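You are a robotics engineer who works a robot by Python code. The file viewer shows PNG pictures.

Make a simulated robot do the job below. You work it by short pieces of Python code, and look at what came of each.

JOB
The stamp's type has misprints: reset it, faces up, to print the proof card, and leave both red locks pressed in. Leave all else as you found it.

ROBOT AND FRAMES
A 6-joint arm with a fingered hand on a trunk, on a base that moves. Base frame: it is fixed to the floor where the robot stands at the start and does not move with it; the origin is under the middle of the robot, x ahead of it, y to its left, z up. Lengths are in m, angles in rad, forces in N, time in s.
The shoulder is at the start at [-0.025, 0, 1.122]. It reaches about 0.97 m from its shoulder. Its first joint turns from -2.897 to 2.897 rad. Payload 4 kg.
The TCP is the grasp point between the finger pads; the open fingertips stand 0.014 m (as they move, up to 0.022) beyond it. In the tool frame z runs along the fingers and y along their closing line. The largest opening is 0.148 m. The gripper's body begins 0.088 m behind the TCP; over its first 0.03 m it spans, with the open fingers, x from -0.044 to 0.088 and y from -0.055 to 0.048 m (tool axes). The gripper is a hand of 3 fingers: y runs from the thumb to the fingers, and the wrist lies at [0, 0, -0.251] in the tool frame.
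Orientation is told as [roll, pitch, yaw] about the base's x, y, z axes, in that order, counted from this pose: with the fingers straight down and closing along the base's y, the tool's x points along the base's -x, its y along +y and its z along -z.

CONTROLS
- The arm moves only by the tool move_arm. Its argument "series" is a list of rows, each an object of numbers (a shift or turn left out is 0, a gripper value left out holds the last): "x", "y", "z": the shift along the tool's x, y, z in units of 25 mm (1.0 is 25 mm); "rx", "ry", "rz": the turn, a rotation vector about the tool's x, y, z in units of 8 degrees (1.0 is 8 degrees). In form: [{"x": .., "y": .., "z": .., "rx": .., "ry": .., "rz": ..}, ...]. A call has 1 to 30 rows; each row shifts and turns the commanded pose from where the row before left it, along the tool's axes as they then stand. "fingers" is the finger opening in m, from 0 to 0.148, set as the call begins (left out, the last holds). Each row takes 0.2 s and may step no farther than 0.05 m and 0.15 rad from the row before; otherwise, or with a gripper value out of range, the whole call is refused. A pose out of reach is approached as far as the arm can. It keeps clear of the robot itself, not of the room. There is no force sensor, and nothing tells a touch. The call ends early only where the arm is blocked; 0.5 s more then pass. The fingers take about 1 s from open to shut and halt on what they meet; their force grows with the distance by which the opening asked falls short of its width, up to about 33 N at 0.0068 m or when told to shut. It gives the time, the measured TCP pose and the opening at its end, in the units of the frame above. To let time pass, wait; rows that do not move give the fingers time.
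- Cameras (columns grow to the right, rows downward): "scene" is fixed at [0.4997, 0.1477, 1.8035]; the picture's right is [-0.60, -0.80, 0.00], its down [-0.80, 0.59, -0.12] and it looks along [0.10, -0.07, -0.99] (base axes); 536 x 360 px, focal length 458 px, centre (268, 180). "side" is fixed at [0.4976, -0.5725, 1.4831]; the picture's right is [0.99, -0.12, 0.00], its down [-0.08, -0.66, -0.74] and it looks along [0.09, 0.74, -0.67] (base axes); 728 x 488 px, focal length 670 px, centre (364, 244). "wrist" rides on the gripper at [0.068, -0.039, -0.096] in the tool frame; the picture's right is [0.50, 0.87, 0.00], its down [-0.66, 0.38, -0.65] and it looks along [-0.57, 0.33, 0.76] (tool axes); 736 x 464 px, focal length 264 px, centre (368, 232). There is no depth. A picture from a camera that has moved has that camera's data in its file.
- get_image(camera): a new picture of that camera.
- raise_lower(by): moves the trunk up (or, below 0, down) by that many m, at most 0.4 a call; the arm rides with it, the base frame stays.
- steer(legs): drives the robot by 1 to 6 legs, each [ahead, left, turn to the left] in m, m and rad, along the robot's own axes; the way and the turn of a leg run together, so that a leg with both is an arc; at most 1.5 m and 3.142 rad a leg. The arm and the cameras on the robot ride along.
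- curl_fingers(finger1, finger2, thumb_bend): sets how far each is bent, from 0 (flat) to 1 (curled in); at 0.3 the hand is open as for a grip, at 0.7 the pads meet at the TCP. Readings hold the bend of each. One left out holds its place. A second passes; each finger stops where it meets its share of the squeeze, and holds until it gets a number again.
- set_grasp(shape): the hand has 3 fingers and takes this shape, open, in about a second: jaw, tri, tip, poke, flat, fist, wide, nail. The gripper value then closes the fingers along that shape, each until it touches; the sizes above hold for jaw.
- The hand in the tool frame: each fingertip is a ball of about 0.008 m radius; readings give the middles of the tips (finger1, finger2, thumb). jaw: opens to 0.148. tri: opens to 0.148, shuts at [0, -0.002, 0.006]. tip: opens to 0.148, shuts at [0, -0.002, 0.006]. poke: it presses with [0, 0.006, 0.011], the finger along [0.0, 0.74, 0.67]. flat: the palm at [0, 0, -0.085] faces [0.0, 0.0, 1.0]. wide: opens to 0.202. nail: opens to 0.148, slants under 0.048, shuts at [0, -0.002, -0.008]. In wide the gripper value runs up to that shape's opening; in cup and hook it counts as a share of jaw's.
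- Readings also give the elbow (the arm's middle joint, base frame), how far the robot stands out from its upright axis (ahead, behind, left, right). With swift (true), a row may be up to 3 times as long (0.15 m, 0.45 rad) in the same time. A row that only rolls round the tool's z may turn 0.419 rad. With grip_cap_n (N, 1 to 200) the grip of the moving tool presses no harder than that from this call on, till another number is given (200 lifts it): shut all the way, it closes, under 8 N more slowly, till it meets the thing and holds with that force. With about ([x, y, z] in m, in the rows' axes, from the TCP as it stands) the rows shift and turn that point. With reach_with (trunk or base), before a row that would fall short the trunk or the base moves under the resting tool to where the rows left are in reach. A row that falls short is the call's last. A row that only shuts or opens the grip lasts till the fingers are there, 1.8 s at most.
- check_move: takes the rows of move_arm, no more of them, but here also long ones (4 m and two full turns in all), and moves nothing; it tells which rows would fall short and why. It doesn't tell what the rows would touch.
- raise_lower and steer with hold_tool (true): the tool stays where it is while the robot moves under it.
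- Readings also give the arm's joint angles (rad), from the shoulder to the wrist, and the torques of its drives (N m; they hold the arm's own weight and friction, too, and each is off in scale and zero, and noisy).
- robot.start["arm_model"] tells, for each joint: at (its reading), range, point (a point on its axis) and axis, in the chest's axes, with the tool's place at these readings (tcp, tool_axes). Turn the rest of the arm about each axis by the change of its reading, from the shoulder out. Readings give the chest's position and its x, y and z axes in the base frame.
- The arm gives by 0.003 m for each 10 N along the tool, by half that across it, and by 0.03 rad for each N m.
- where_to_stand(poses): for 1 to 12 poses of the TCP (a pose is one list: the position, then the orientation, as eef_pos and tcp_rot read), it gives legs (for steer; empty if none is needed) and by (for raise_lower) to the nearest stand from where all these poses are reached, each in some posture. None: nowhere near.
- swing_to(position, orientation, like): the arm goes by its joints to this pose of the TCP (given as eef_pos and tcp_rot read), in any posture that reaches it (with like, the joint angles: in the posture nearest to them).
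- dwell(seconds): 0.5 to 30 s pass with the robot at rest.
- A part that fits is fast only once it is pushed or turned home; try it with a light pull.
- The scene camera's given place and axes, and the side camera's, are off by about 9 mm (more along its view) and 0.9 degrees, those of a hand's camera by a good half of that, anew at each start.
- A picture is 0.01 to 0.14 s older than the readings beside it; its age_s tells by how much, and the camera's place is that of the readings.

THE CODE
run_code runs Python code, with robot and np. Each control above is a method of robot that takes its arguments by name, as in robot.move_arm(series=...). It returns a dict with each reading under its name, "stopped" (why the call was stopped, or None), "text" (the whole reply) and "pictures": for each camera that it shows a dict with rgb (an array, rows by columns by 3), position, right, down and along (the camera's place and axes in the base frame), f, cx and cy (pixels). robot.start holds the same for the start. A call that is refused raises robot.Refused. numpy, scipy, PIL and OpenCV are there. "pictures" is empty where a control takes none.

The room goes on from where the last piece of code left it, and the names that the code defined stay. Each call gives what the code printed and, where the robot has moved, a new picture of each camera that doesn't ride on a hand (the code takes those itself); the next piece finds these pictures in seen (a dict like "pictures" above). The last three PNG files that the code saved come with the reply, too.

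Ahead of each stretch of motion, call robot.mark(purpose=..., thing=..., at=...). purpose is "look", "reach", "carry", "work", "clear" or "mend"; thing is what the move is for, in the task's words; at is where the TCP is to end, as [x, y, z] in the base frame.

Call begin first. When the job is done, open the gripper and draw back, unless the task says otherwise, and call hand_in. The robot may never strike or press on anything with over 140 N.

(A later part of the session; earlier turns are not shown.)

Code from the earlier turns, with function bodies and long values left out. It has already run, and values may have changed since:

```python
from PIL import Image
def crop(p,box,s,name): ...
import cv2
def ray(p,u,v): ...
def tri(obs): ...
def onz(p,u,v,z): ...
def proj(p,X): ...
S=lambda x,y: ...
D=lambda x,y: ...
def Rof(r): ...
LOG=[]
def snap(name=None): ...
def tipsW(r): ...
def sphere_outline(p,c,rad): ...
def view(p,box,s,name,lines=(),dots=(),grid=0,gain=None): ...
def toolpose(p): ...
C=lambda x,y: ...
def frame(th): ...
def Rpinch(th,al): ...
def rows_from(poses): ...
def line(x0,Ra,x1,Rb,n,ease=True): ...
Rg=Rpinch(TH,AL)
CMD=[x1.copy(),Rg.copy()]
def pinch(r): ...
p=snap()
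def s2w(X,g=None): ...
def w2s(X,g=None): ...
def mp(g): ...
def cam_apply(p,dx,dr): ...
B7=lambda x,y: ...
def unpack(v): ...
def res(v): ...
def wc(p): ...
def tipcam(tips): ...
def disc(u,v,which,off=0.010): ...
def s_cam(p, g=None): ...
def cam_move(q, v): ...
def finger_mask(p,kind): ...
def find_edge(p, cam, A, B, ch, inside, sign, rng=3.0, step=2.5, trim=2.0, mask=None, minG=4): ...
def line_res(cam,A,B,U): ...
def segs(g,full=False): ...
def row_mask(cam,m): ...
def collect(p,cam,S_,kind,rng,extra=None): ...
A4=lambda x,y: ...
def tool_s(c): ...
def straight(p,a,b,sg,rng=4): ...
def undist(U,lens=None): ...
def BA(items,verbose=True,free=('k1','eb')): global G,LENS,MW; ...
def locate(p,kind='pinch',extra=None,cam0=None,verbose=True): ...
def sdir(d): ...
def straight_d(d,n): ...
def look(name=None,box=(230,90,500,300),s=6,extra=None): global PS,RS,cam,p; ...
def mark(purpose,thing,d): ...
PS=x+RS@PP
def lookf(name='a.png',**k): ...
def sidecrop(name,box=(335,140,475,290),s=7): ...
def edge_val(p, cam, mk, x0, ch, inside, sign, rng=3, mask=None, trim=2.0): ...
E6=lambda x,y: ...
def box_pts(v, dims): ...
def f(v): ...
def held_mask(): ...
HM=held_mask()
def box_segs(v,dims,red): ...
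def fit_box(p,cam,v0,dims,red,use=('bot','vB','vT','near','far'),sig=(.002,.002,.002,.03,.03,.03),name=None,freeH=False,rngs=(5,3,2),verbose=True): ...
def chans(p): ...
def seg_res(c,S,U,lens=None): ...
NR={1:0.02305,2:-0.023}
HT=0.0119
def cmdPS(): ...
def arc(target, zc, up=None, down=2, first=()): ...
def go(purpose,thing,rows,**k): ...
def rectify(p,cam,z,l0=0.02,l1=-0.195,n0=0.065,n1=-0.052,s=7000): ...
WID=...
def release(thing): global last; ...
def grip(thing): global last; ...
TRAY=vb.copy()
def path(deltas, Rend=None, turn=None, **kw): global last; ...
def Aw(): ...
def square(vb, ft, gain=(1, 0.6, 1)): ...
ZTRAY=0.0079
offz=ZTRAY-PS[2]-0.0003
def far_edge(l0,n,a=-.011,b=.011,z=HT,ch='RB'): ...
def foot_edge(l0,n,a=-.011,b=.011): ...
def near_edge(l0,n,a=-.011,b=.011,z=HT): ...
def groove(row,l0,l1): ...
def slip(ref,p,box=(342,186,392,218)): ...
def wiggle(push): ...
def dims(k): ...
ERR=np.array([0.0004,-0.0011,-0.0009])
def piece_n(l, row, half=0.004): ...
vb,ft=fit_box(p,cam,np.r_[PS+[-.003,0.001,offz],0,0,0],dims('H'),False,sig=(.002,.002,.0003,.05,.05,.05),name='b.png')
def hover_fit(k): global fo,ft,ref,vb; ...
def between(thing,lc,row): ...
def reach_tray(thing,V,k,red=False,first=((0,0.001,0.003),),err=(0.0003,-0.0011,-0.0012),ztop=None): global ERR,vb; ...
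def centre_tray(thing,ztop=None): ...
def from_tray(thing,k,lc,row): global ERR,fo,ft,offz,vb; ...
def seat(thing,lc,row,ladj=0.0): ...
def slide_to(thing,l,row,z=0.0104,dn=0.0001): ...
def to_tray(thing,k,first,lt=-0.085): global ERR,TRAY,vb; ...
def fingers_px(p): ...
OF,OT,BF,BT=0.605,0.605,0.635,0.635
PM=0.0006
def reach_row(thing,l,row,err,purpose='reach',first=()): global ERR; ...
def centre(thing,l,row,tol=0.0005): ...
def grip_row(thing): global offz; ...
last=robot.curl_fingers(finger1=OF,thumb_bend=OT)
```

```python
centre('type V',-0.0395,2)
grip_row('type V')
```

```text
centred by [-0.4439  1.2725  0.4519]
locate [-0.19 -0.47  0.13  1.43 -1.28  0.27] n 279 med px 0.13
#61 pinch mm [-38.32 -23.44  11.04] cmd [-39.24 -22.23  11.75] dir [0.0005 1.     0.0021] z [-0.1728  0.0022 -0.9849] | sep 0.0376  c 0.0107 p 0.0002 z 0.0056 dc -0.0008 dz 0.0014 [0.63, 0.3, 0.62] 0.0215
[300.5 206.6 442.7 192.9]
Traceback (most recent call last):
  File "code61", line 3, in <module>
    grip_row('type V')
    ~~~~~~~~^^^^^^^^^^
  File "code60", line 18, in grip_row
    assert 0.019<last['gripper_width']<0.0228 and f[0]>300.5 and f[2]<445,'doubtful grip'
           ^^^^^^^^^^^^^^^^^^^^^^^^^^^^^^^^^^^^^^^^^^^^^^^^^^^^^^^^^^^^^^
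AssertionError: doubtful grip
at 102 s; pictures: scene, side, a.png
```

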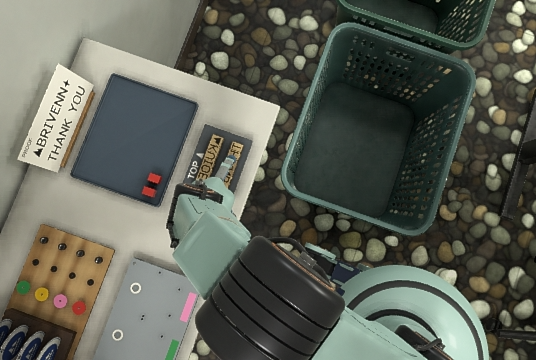

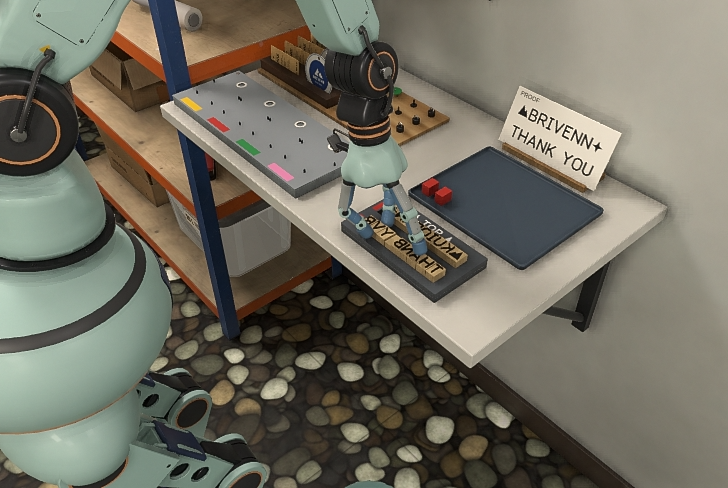

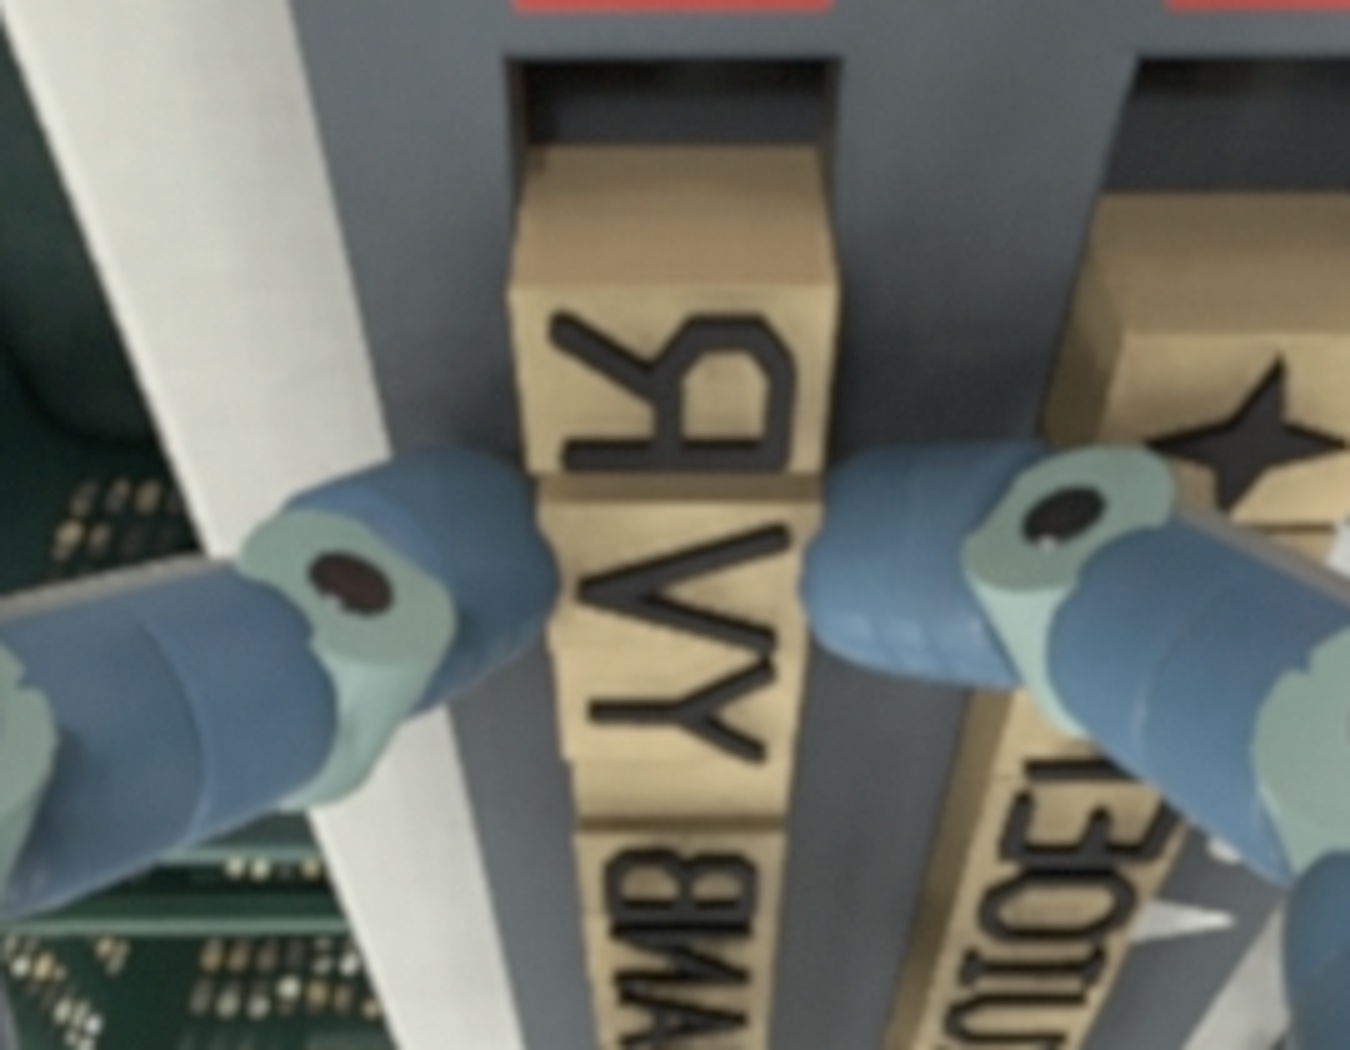

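```python
def grip_row(thing):
    global offz
    grip(thing);look(extra=HM);offz=HT-PS[2]-0.0002;f=fingers_px(p);print(f)
    view(p,(230,90,500,300),5,'a.png',gain=0.8)
    assert 0.019<last['gripper_width']<0.0228 and f[0]>299.5 and f[2]<445,'doubtful grip'
def lift_out(thing,k,first,toward):
    global vb,ft,offz
    f=[np.array(r) for r in first];e=f[-1]*[1,1,0];t=np.array(toward,float)
    go('carry',thing,f+[e+[0,0,0.013],e+[0,0,0.025],e+t*0.4+[0,0,0.030],e+t+[0,0,0.031]])
    look(extra=HM)
    vb,ft=fit_box(p,cam,np.r_[PS+[-.0025,PM,offz],0,0,0],dims(k),False,sig=(.002,.002,.0005,.05,.05,.05),name='b.png');print('off',(vb[:3]-PS)*1000,offz)
    Image.fromarray(rectify(p,cam,HT,n0=0.045,n1=-0.042)).save('c.png')
    assert np.abs(vb[3:]).max()<0.15 and abs(vb[1]-PS[1])<0.002,'not held'
    offz=vb[2]-PS[2]
offz=0.0015
lift_out('type V','V',[(-0.0016,0,0.0002),(0.0002,0,0.003)],(-0.008,0.024,0))
```

```text
locate [-1.42  0.14  0.88 -0.13 -0.05 -0.78] n 246 med px 0.07
#62 pinch mm [-47.19  -0.39  42.65] cmd [-47.04   1.77  42.75] dir [-0.0001  1.      0.0007] z [-0.1723  0.0006 -0.985 ] | sep 0.0356  c 0.0110 p -0.0009 z 0.0054 dc -0.0002 dz 0.0011 [0.63, 0.3, 0.62] 0.0215
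box top [-49.18  -0.4   44.75] rot deg [ 1.41 -0.39 -1.3 ] H 21.00 foot [-49.03   0.12  23.76] bot:0.06/0.19(30) vB:-0.33/0.50(6) vT:-0.36/0.49(11) near:-0.04/0.16(10) far:0.11/0.20(25)
off [-1.9864 -0.0123  2.1048] 0.0015
at 104 s; pictures: scene, side, b.png, c.png
```

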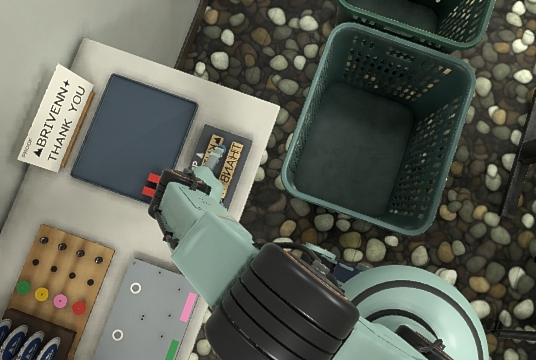

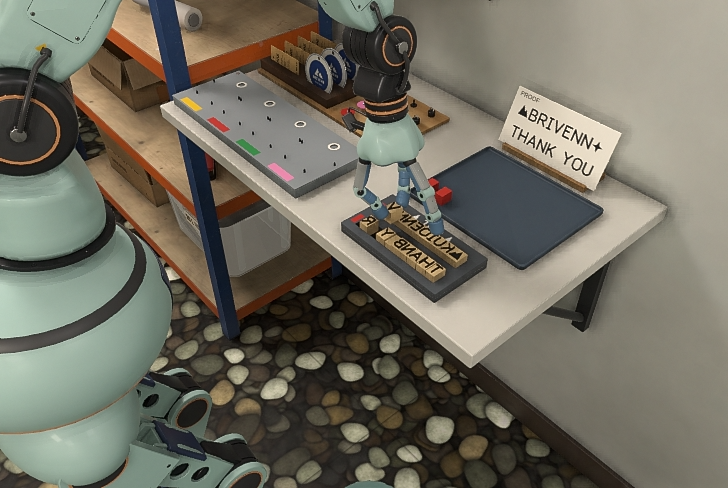

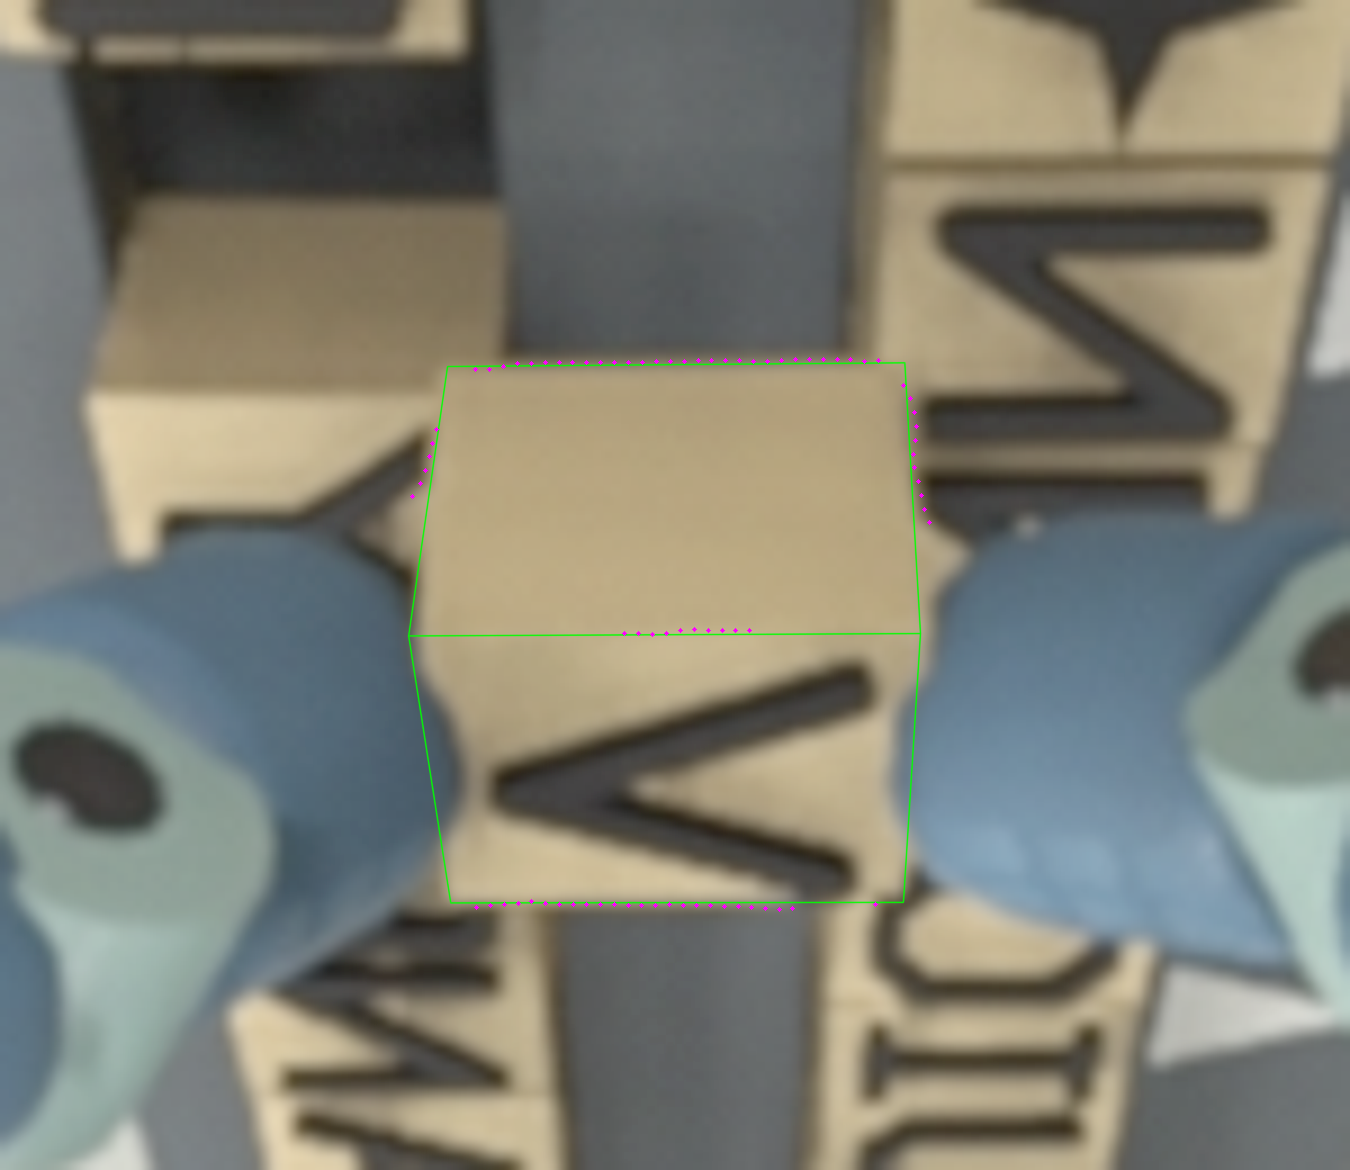

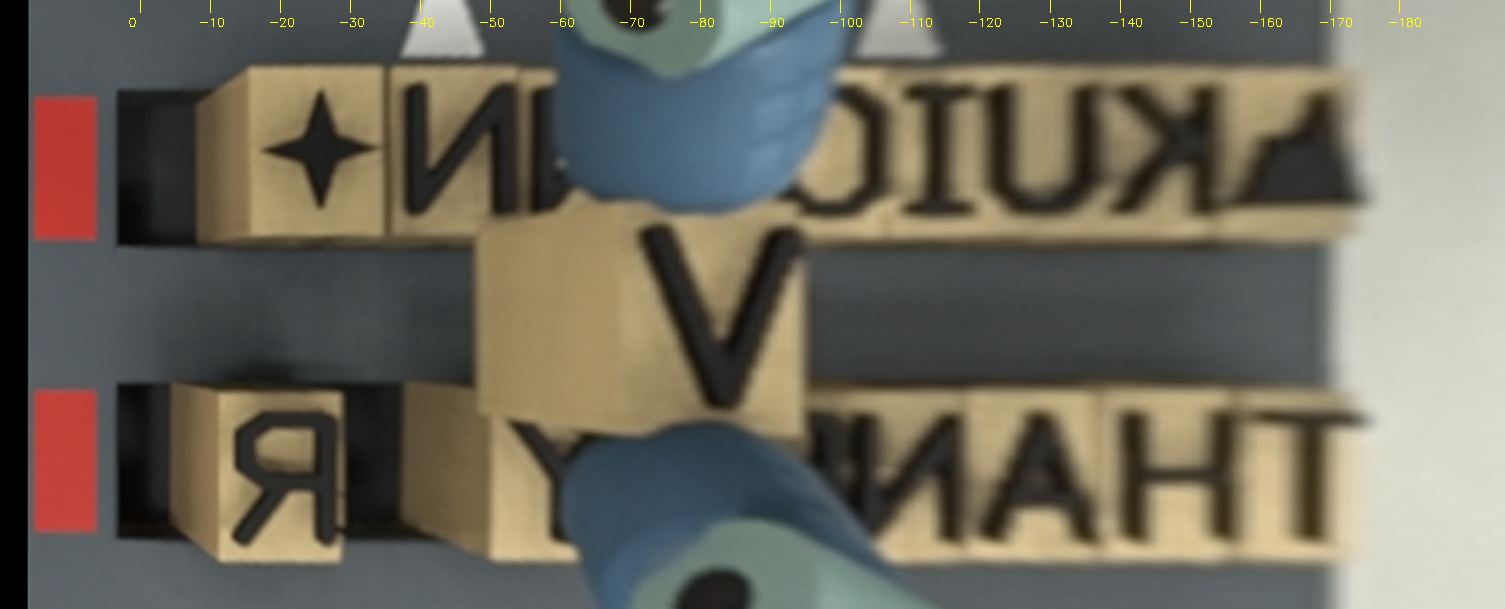

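```python
print(PS, offz, CMD)
look(extra=HM)
Image.fromarray(p['rgb']).save('a.png')
Image.fromarray(rectify(p,cam,HT,n0=0.045,n1=-0.042)).save('c.png')
sidecrop('b.png')
```

```text
[-0.0472 -0.0004  0.0426] 0.002104827752940297 [array([0.6427, 0.1979, 0.8697]), array([[-0.0521,  0.9941,  0.0956],
       [ 0.9873,  0.0656, -0.145 ],
       [-0.1504,  0.0868, -0.9848]])]
locate [-1.43  0.13  0.88 -0.03 -0.07 -0.77] n 246 med px 0.07
#63 pinch mm [-47.19  -0.39  42.65] cmd [-47.04   1.77  42.75] dir [-0.0001  1.      0.0008] z [-0.1723  0.0007 -0.985 ] | sep 0.0356  c 0.0110 p -0.0009 z 0.0054 dc -0.0002 dz 0.0011 [0.63, 0.3, 0.62] 0.0215
at 104 s; pictures: a.png, c.png, b.png
```

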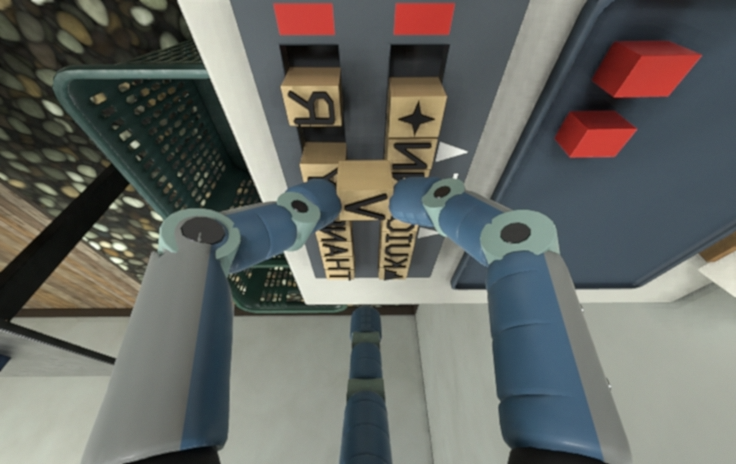

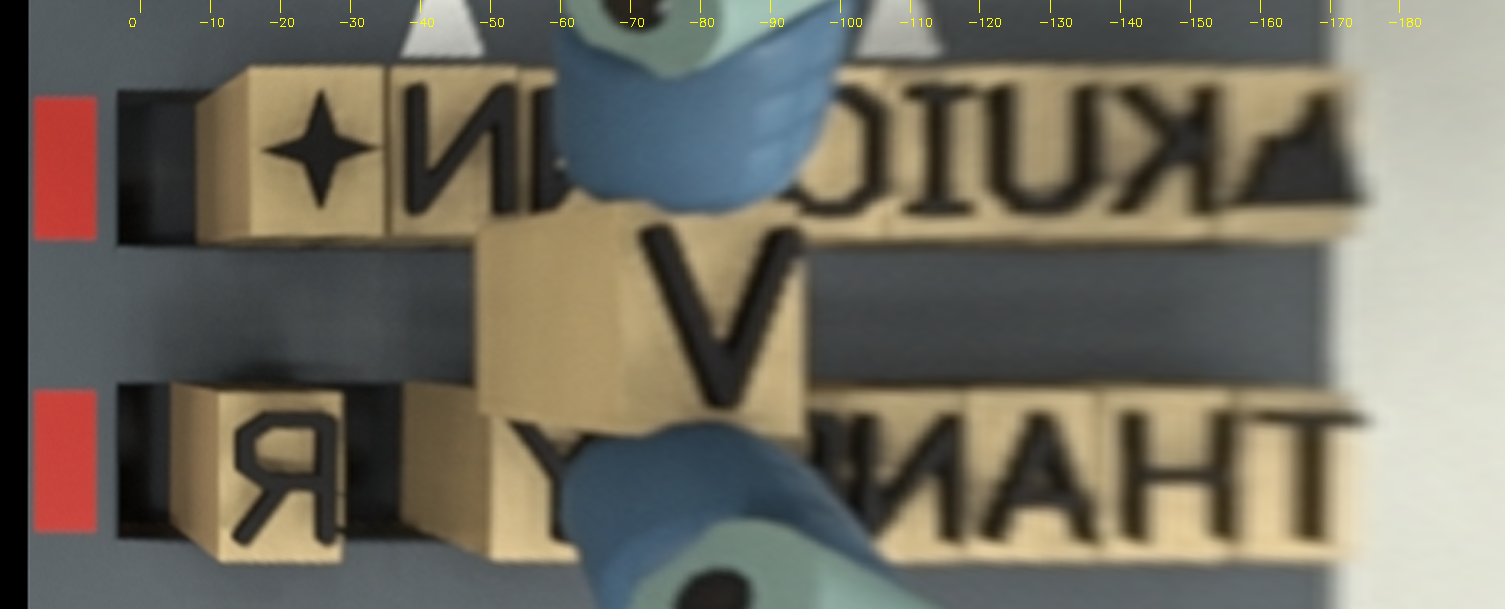

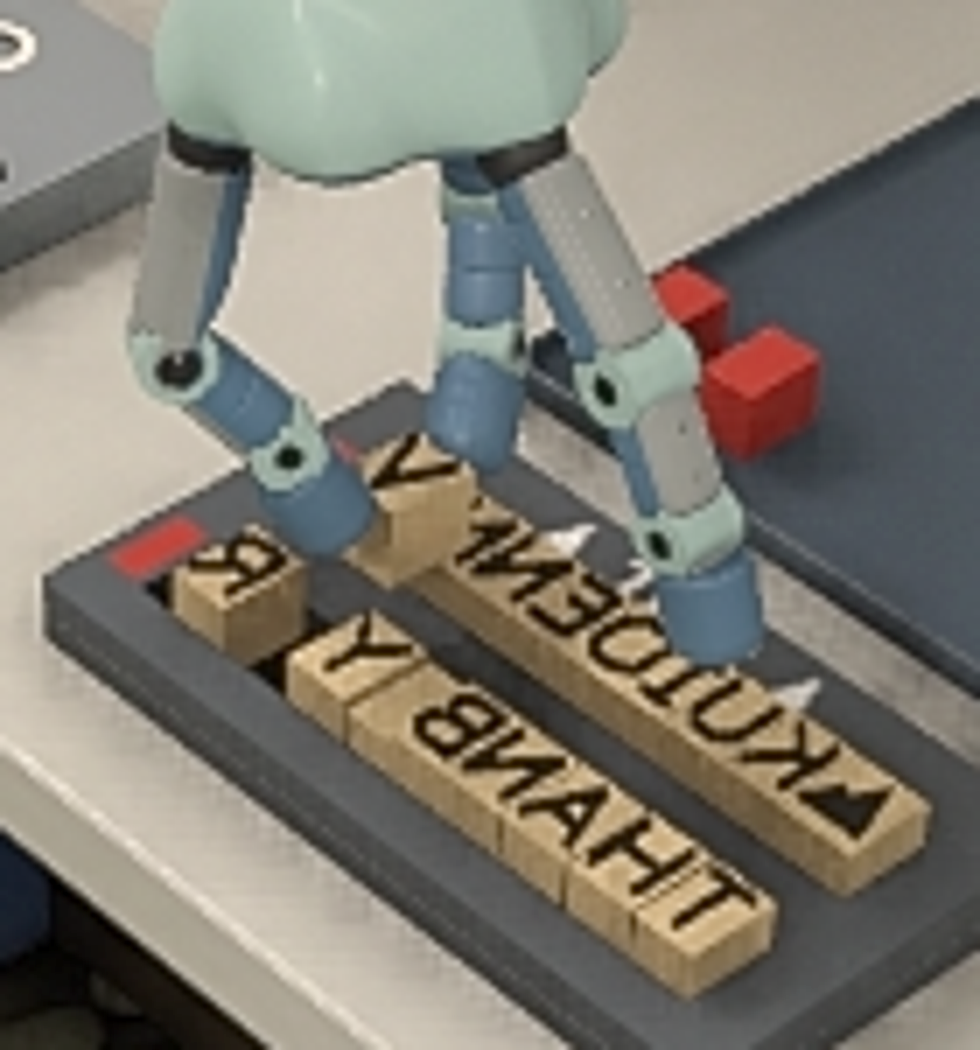

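```python
offz=0.0018
to_tray('type V','V',())
print(TRAY)
view(p,(230,90,500,300),5,'a.png',gain=0.8)
sidecrop('c.png')
```

```text
locate [-1.47 -0.21  0.07 -0.69  2.36  4.18] n 70 med px 0.12
#64 pinch mm [-83.44 122.65   6.73] cmd [-82.6 123.    7.3] dir [-0.0037  1.      0.0006] z [-0.1758 -0.0001 -0.9844] | sep 0.0356  c 0.0110 p -0.0009 z 0.0054 dc -0.0002 dz 0.0011 [0.63, 0.3, 0.62] 0.0215
act-cmd [-0.8368 -0.3542 -0.5653]
box top [-85.87 123.06   8.27] rot deg [-1.53 -0.07  0.99] H 21.00 foot [-85.84 122.5  -12.73] bot:-0.00/0.08(30) vB:0.03/0.09(11) vT:-0.02/0.12(11) near:-0.01/0.09(34) far:0.01/0.31(30)
off [-2.4313  0.415   1.5312] 0.0018
locate [-1.38  0.    0.13 -0.75  2.09  4.1 ] n 71 med px 0.12
#65 pinch mm [-83.14 122.69   6.86] cmd [-82.6 123.    7.3] dir [-0.0038  1.      0.0016] z [-0.1754  0.0009 -0.9845] | sep 0.0465  c 0.0137 p -0.0002 z 0.0057 dc 0.0011 dz 0.0006 [0.6, 0.3, 0.6] 0.0314
box top [-84.18 122.83   8.42] rot deg [0.01 0.09 1.28] H 21.00 foot [-84.22 122.84 -12.58] bot:0.02/0.09(30) vB:0.12/0.11(11) vT:0.06/0.10(11) near:-0.01/0.05(35) far:0.07/0.21(30) tB:-0.20/0.04(17) tT:-0.15/0.07(17)
[-0.0842  0.1228  0.0084  0.0002  0.0016  0.0223]
at 107 s; pictures: scene, side, b.png, a.png, c.png
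```

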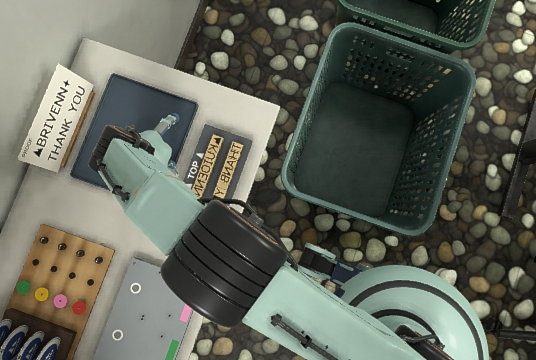

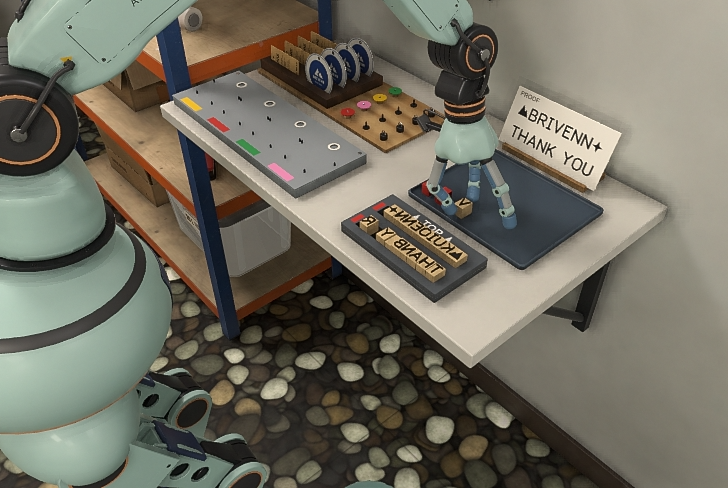

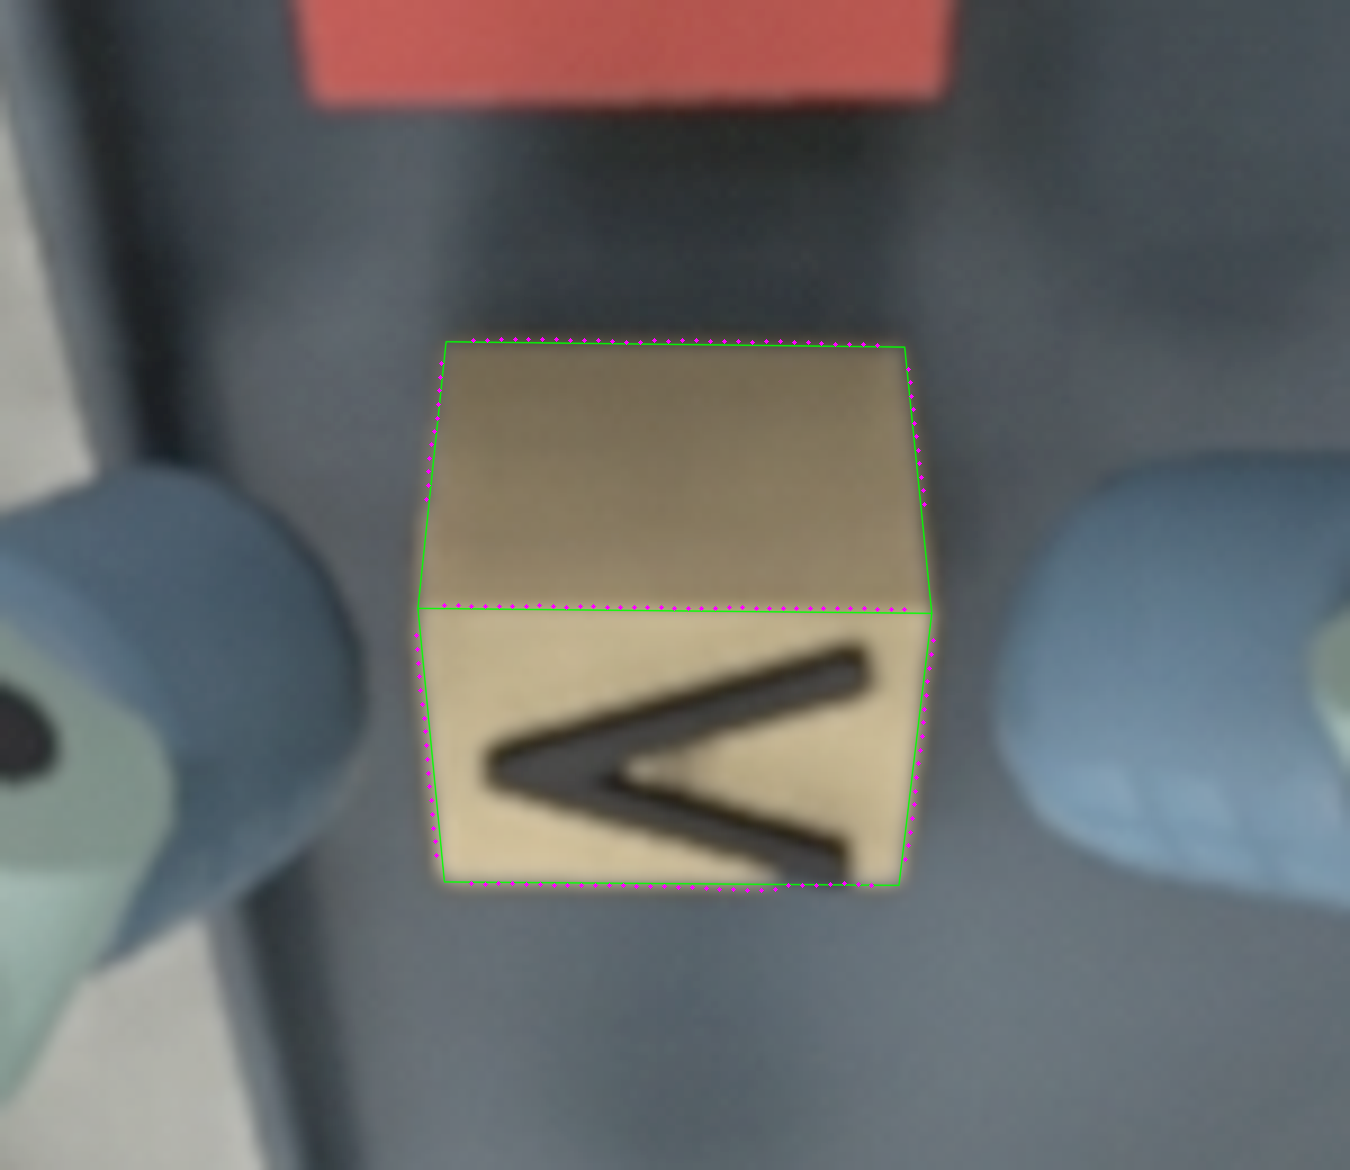

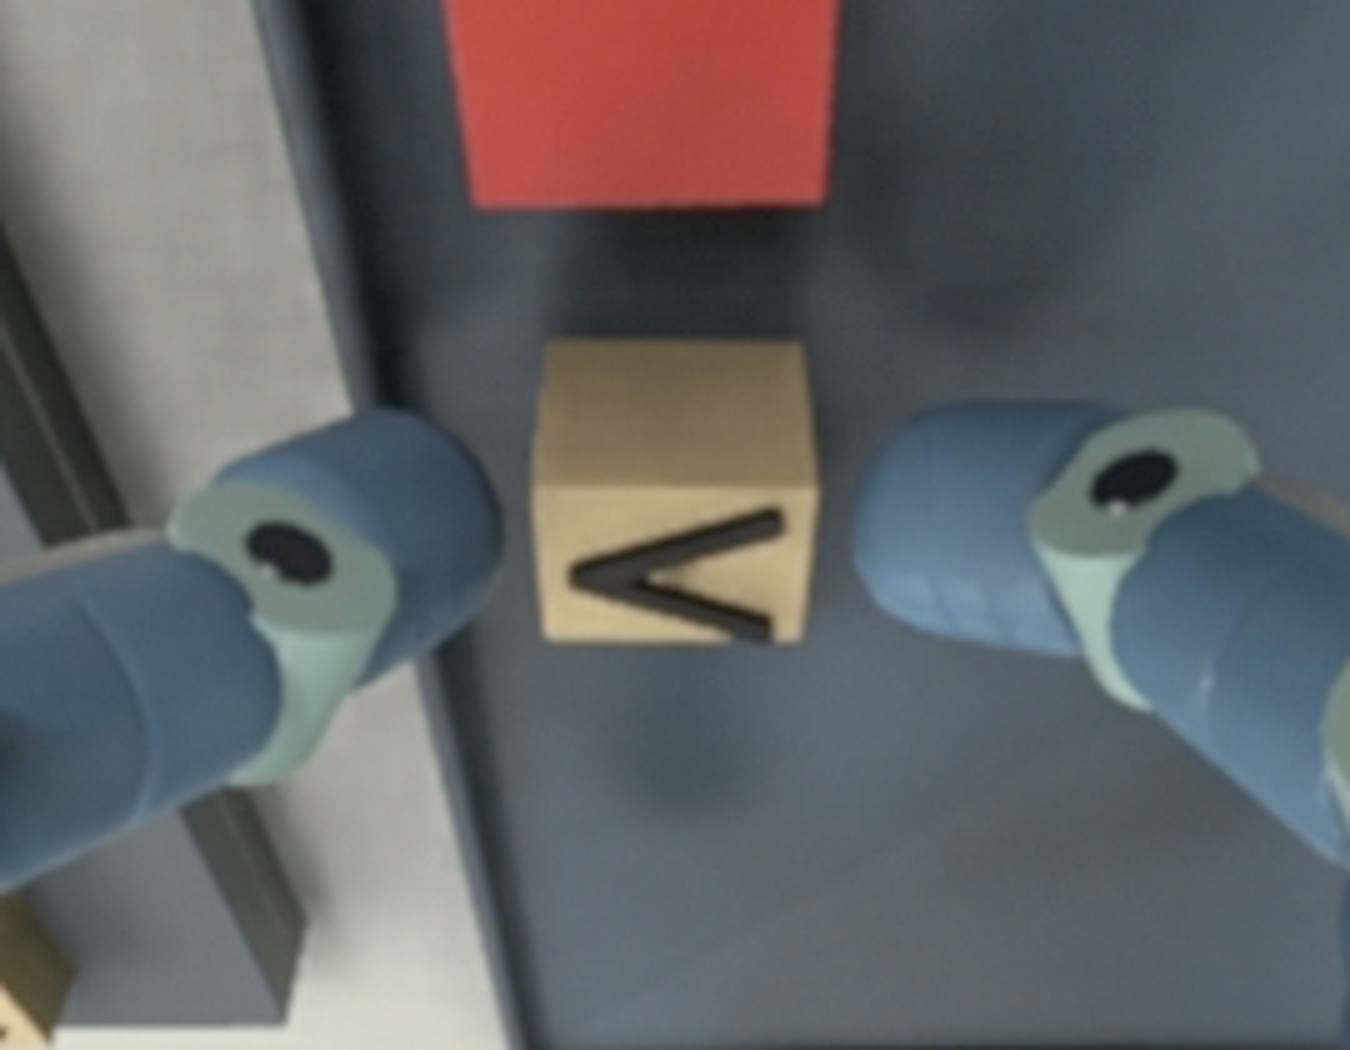

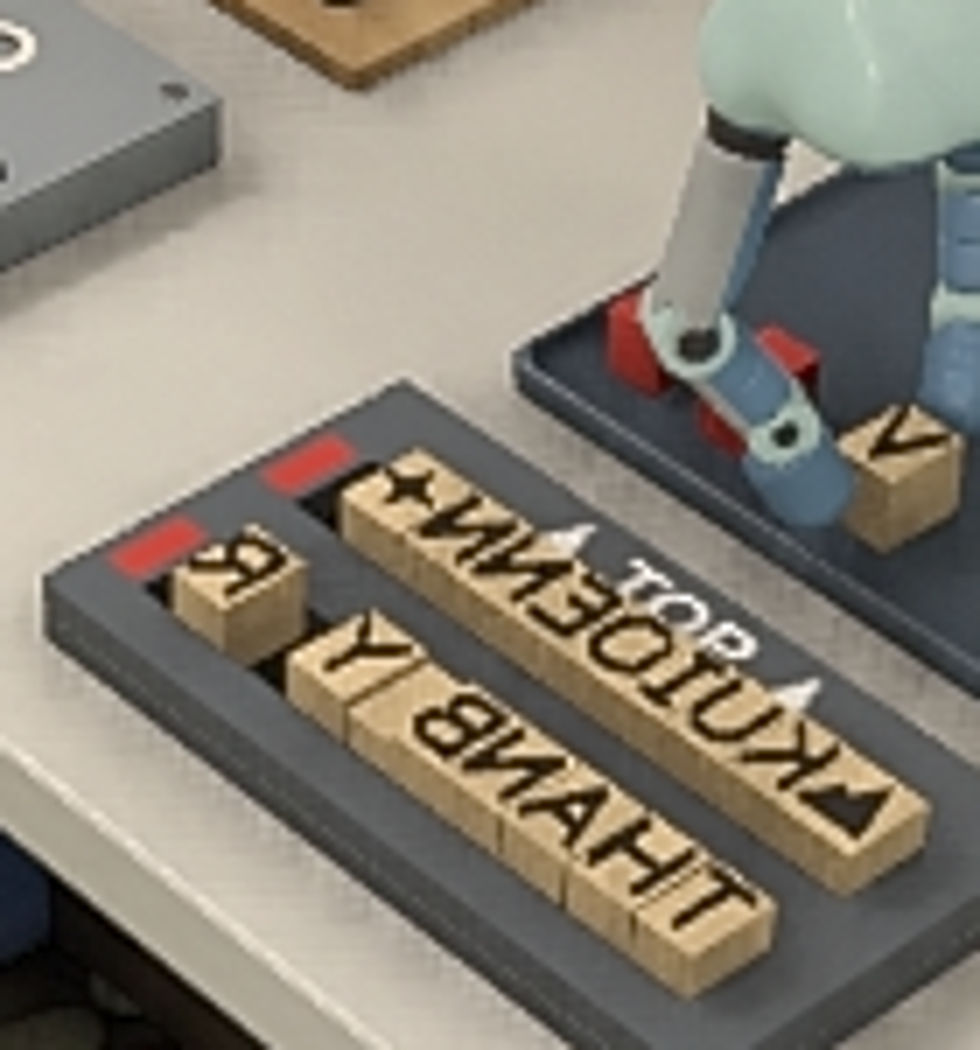

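```python
reach_row('type O',-0.0973,1,[.0005,-.0006,-.0008],first=((0,0,0.003),))
print(last['gripper_width'])
```

```text
locate [-0.27 -1.2   0.52  1.39 -0.79 -0.73] n 205 med px 0.08
#66 pinch mm [-96.62  22.92  11.05] cmd [-96.4   23.05  11.4 ] dir [-0.0007  1.      0.0023] z [-0.1731  0.0021 -0.9849] | sep 0.0460  c 0.0134 p 0.0001 z 0.0059 dc 0.0010 dz -0.0010 [0.6, 0.3, 0.6] 0.0313
act-cmd [-0.2184 -0.1265 -0.3464] off [-0.6816  0.1265  0.8464] [288.9 200.9 455.8 186.4]
0.0313
at 109 s; pictures: scene, side, a.png, c.png
```

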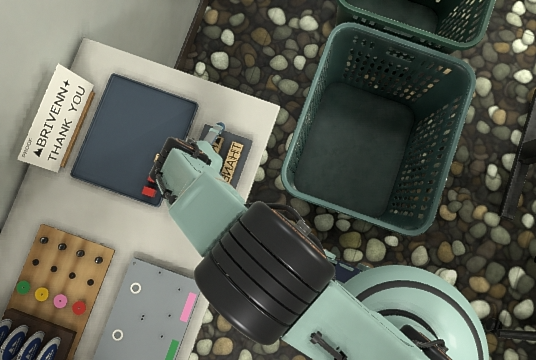

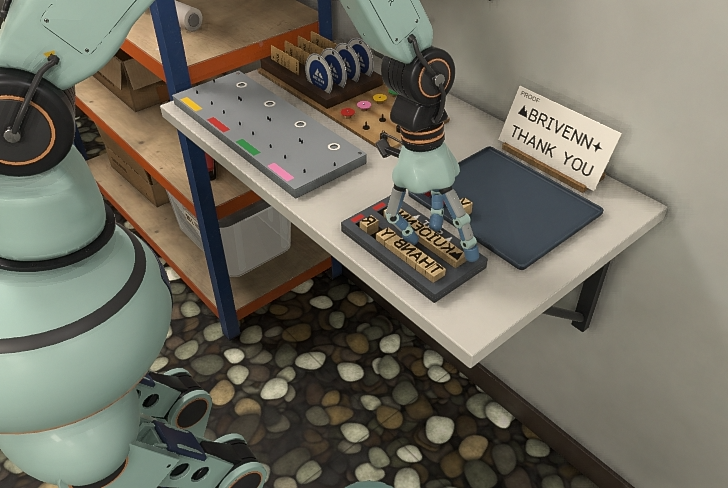

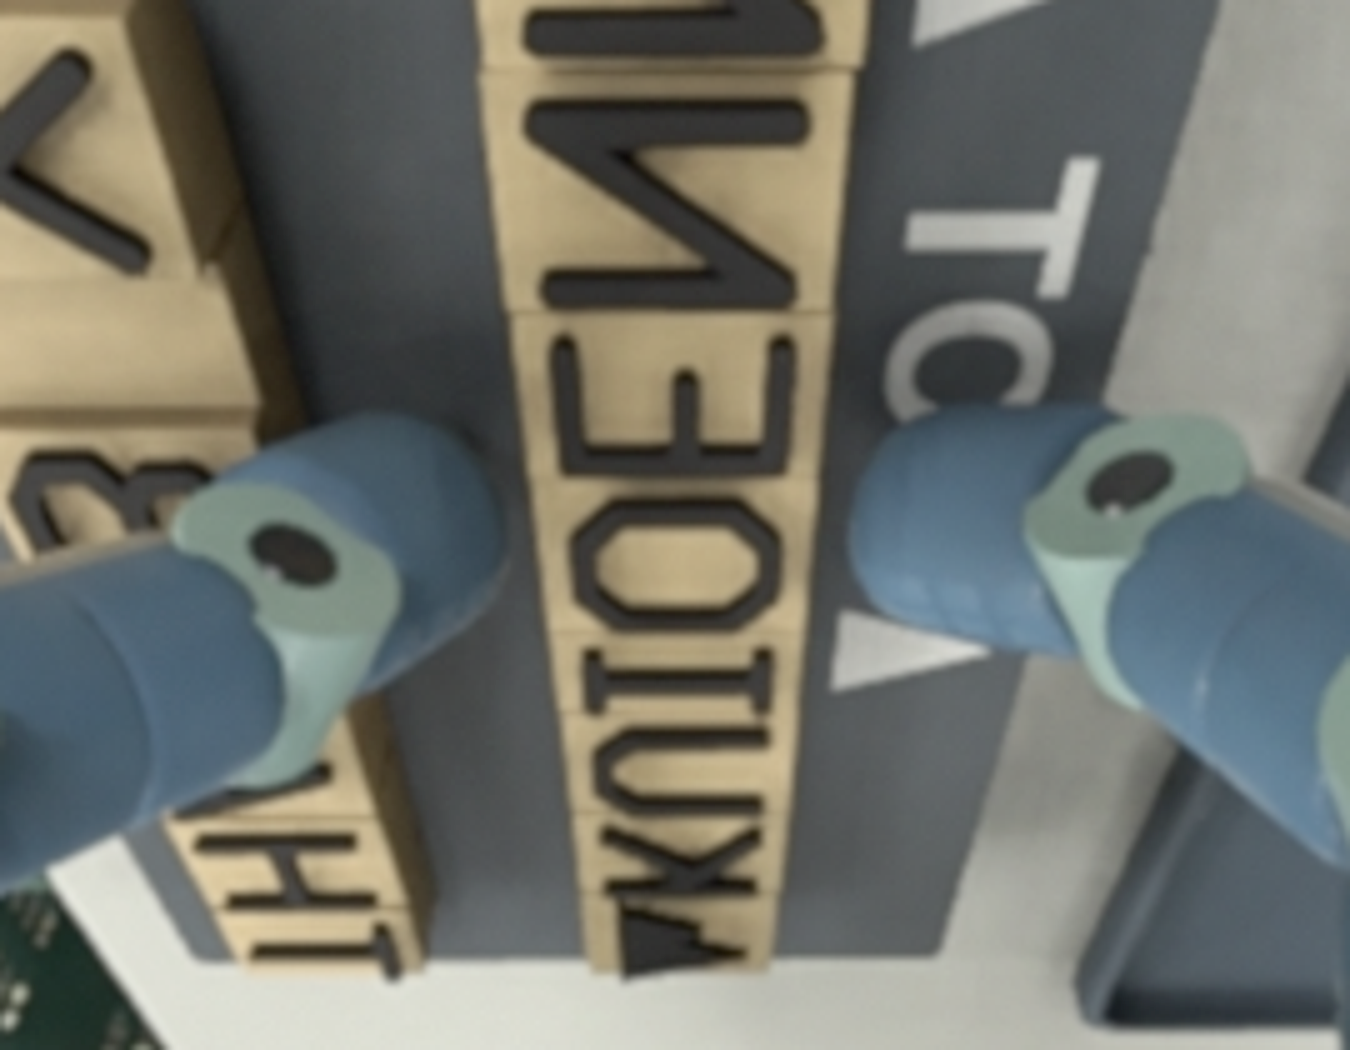

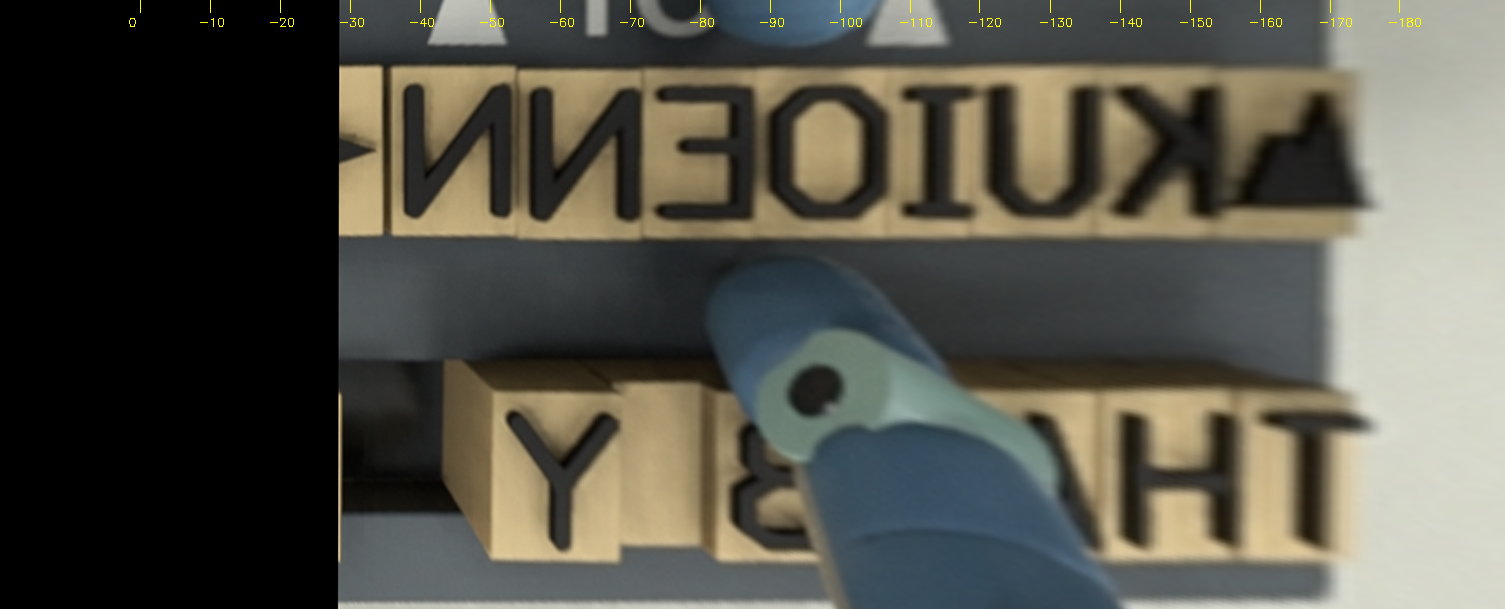

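```python
print(piece_n(-0.0973,1))
print('Y near',near_edge(-0.0502,NR[2]),'foot',foot_edge(-0.0502,NR[2],a=-.009,b=.0))
print(WID)
for L in LOG[-12:]:
    print({k:type(v).__name__ for k,v in L.items()}); break
```

```text
piece n (np.float64(11.13), 9) (np.float64(35.27), 8)
0.023200000000000002
Y near (np.float64(-50.31), 46) foot (np.float64(-50.24), 16)
{'A': 0.019, 'N': 0.018, 'E': 0.0163, 'O': 0.019, 'I': 0.012, 'U': 0.018, 'K': 0.017, 'M': 0.021, 'R': 0.0178, 'V': 0.0188, 'H': 0.0182, '_': 0.013, 'B': 0.017, 'S': 0.0192, 'Y': 0.0187, 'T': 0.017}
{'pic': 'dict', 'r': 'dict', 'cam': 'dict', 'cmd': 'tuple'}
at 109 s; pictures: none, as the robot has not moved
```

```python
grip_row('type O')
print(last['gripper_width'],offz)
```

```text
locate [-0.21 -1.28  0.57  2.   -1.18 -0.56] n 200 med px 0.10
#67 pinch mm [-96.27  22.69  11.06] cmd [-96.4   23.05  11.4 ] dir [-0.0002  1.      0.0024] z [-0.1726  0.0023 -0.985 ] | sep 0.0352  c 0.0104 p 0.0007 z 0.0059 dc -0.0010 dz 0.0002 [0.63, 0.3, 0.63] 0.0214
[302.1 206.7 443.1 192.8]
0.0214 0.0006401382754372969
at 111 s; pictures: scene, side, a.png
```

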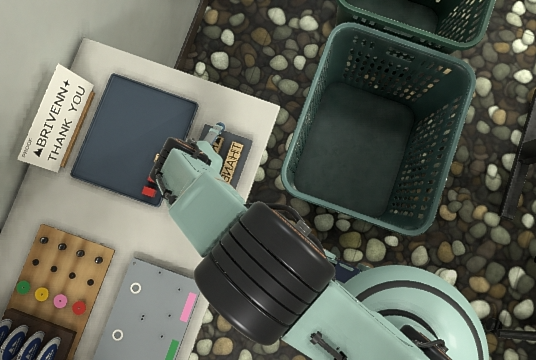

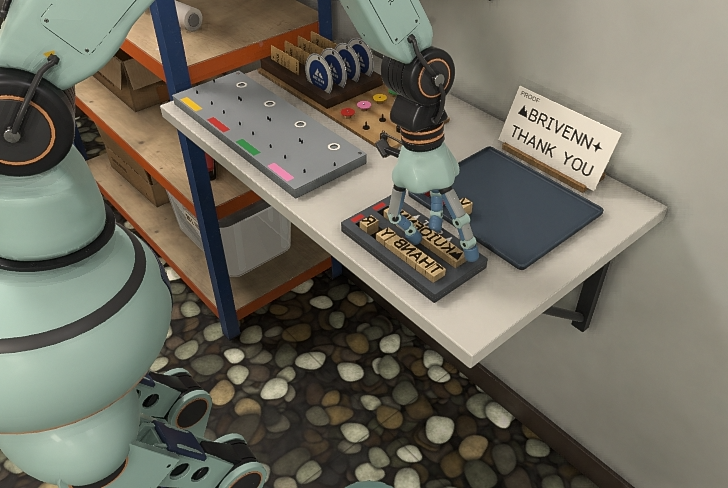

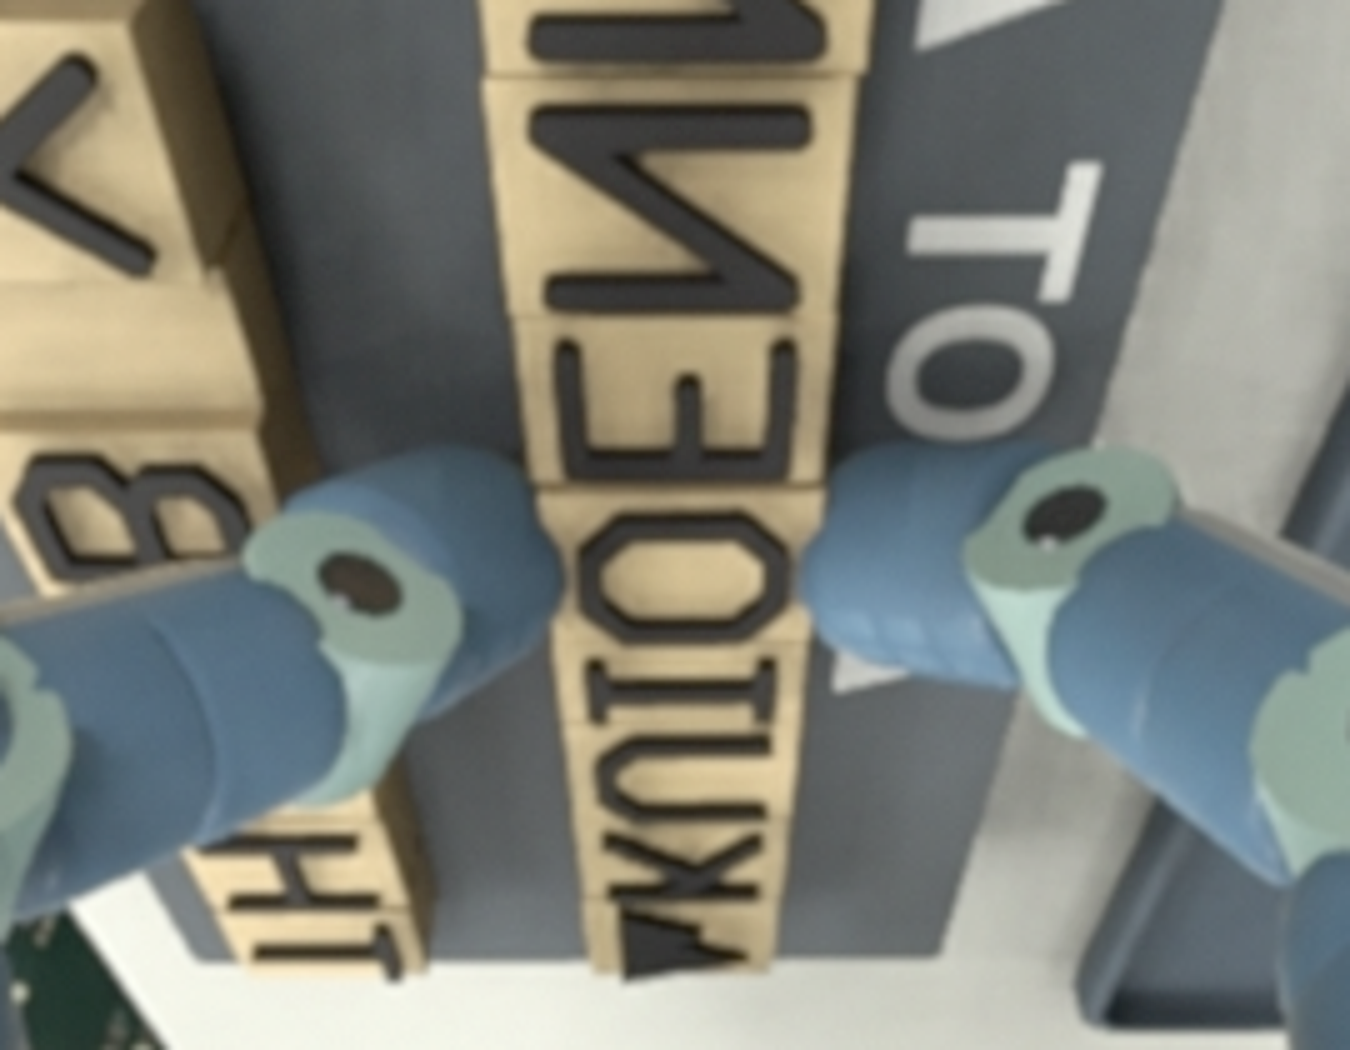

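```python
lift_out('type O','O',wiggle(0.0048),(0.018,-0.018,0))
```

```text
locate [-0.55 -0.09  0.72  2.65  0.76 -1.94] n 154 med px 0.07
#68 pinch mm [-75.54   3.95  42.23] cmd [-75.3    5.05  42.4 ] dir [-0.0005  1.      0.0035] z [-0.174   0.0034 -0.9847] | sep 0.0371  c 0.0096 p 0.0009 z 0.0058 dc -0.0019 dz 0.0008 [0.63, 0.3, 0.63] 0.0212
box top [-74.33   5.03  41.  ] rot deg [-0.89 18.44  2.88] H 21.00 foot [-80.96   4.54  21.08] bot:0.05/0.16(29) vB:0.06/0.26(4) vT:0.02/0.26(4) far:0.03/0.77(18)
off [ 1.2083  1.0791 -1.2357] 0.0006401382754372969
Traceback (most recent call last):
  File "code69", line 1, in <module>
    lift_out('type O','O',wiggle(0.0048),(0.018,-0.018,0))
    ~~~~~~~~^^^^^^^^^^^^^^^^^^^^^^^^^^^^^^^^^^^^^^^^^^^^^^
  File "code62", line 14, in lift_out
    assert np.abs(vb[3:]).max()<0.15 and abs(vb[1]-PS[1])<0.002,'not held'
           ^^^^^^^^^^^^^^^^^^^^^^^^^^^^^^^^^^^^^^^^^^^^^^^^^^^^
AssertionError: not held
at 112 s; pictures: scene, side, b.png, c.png
```

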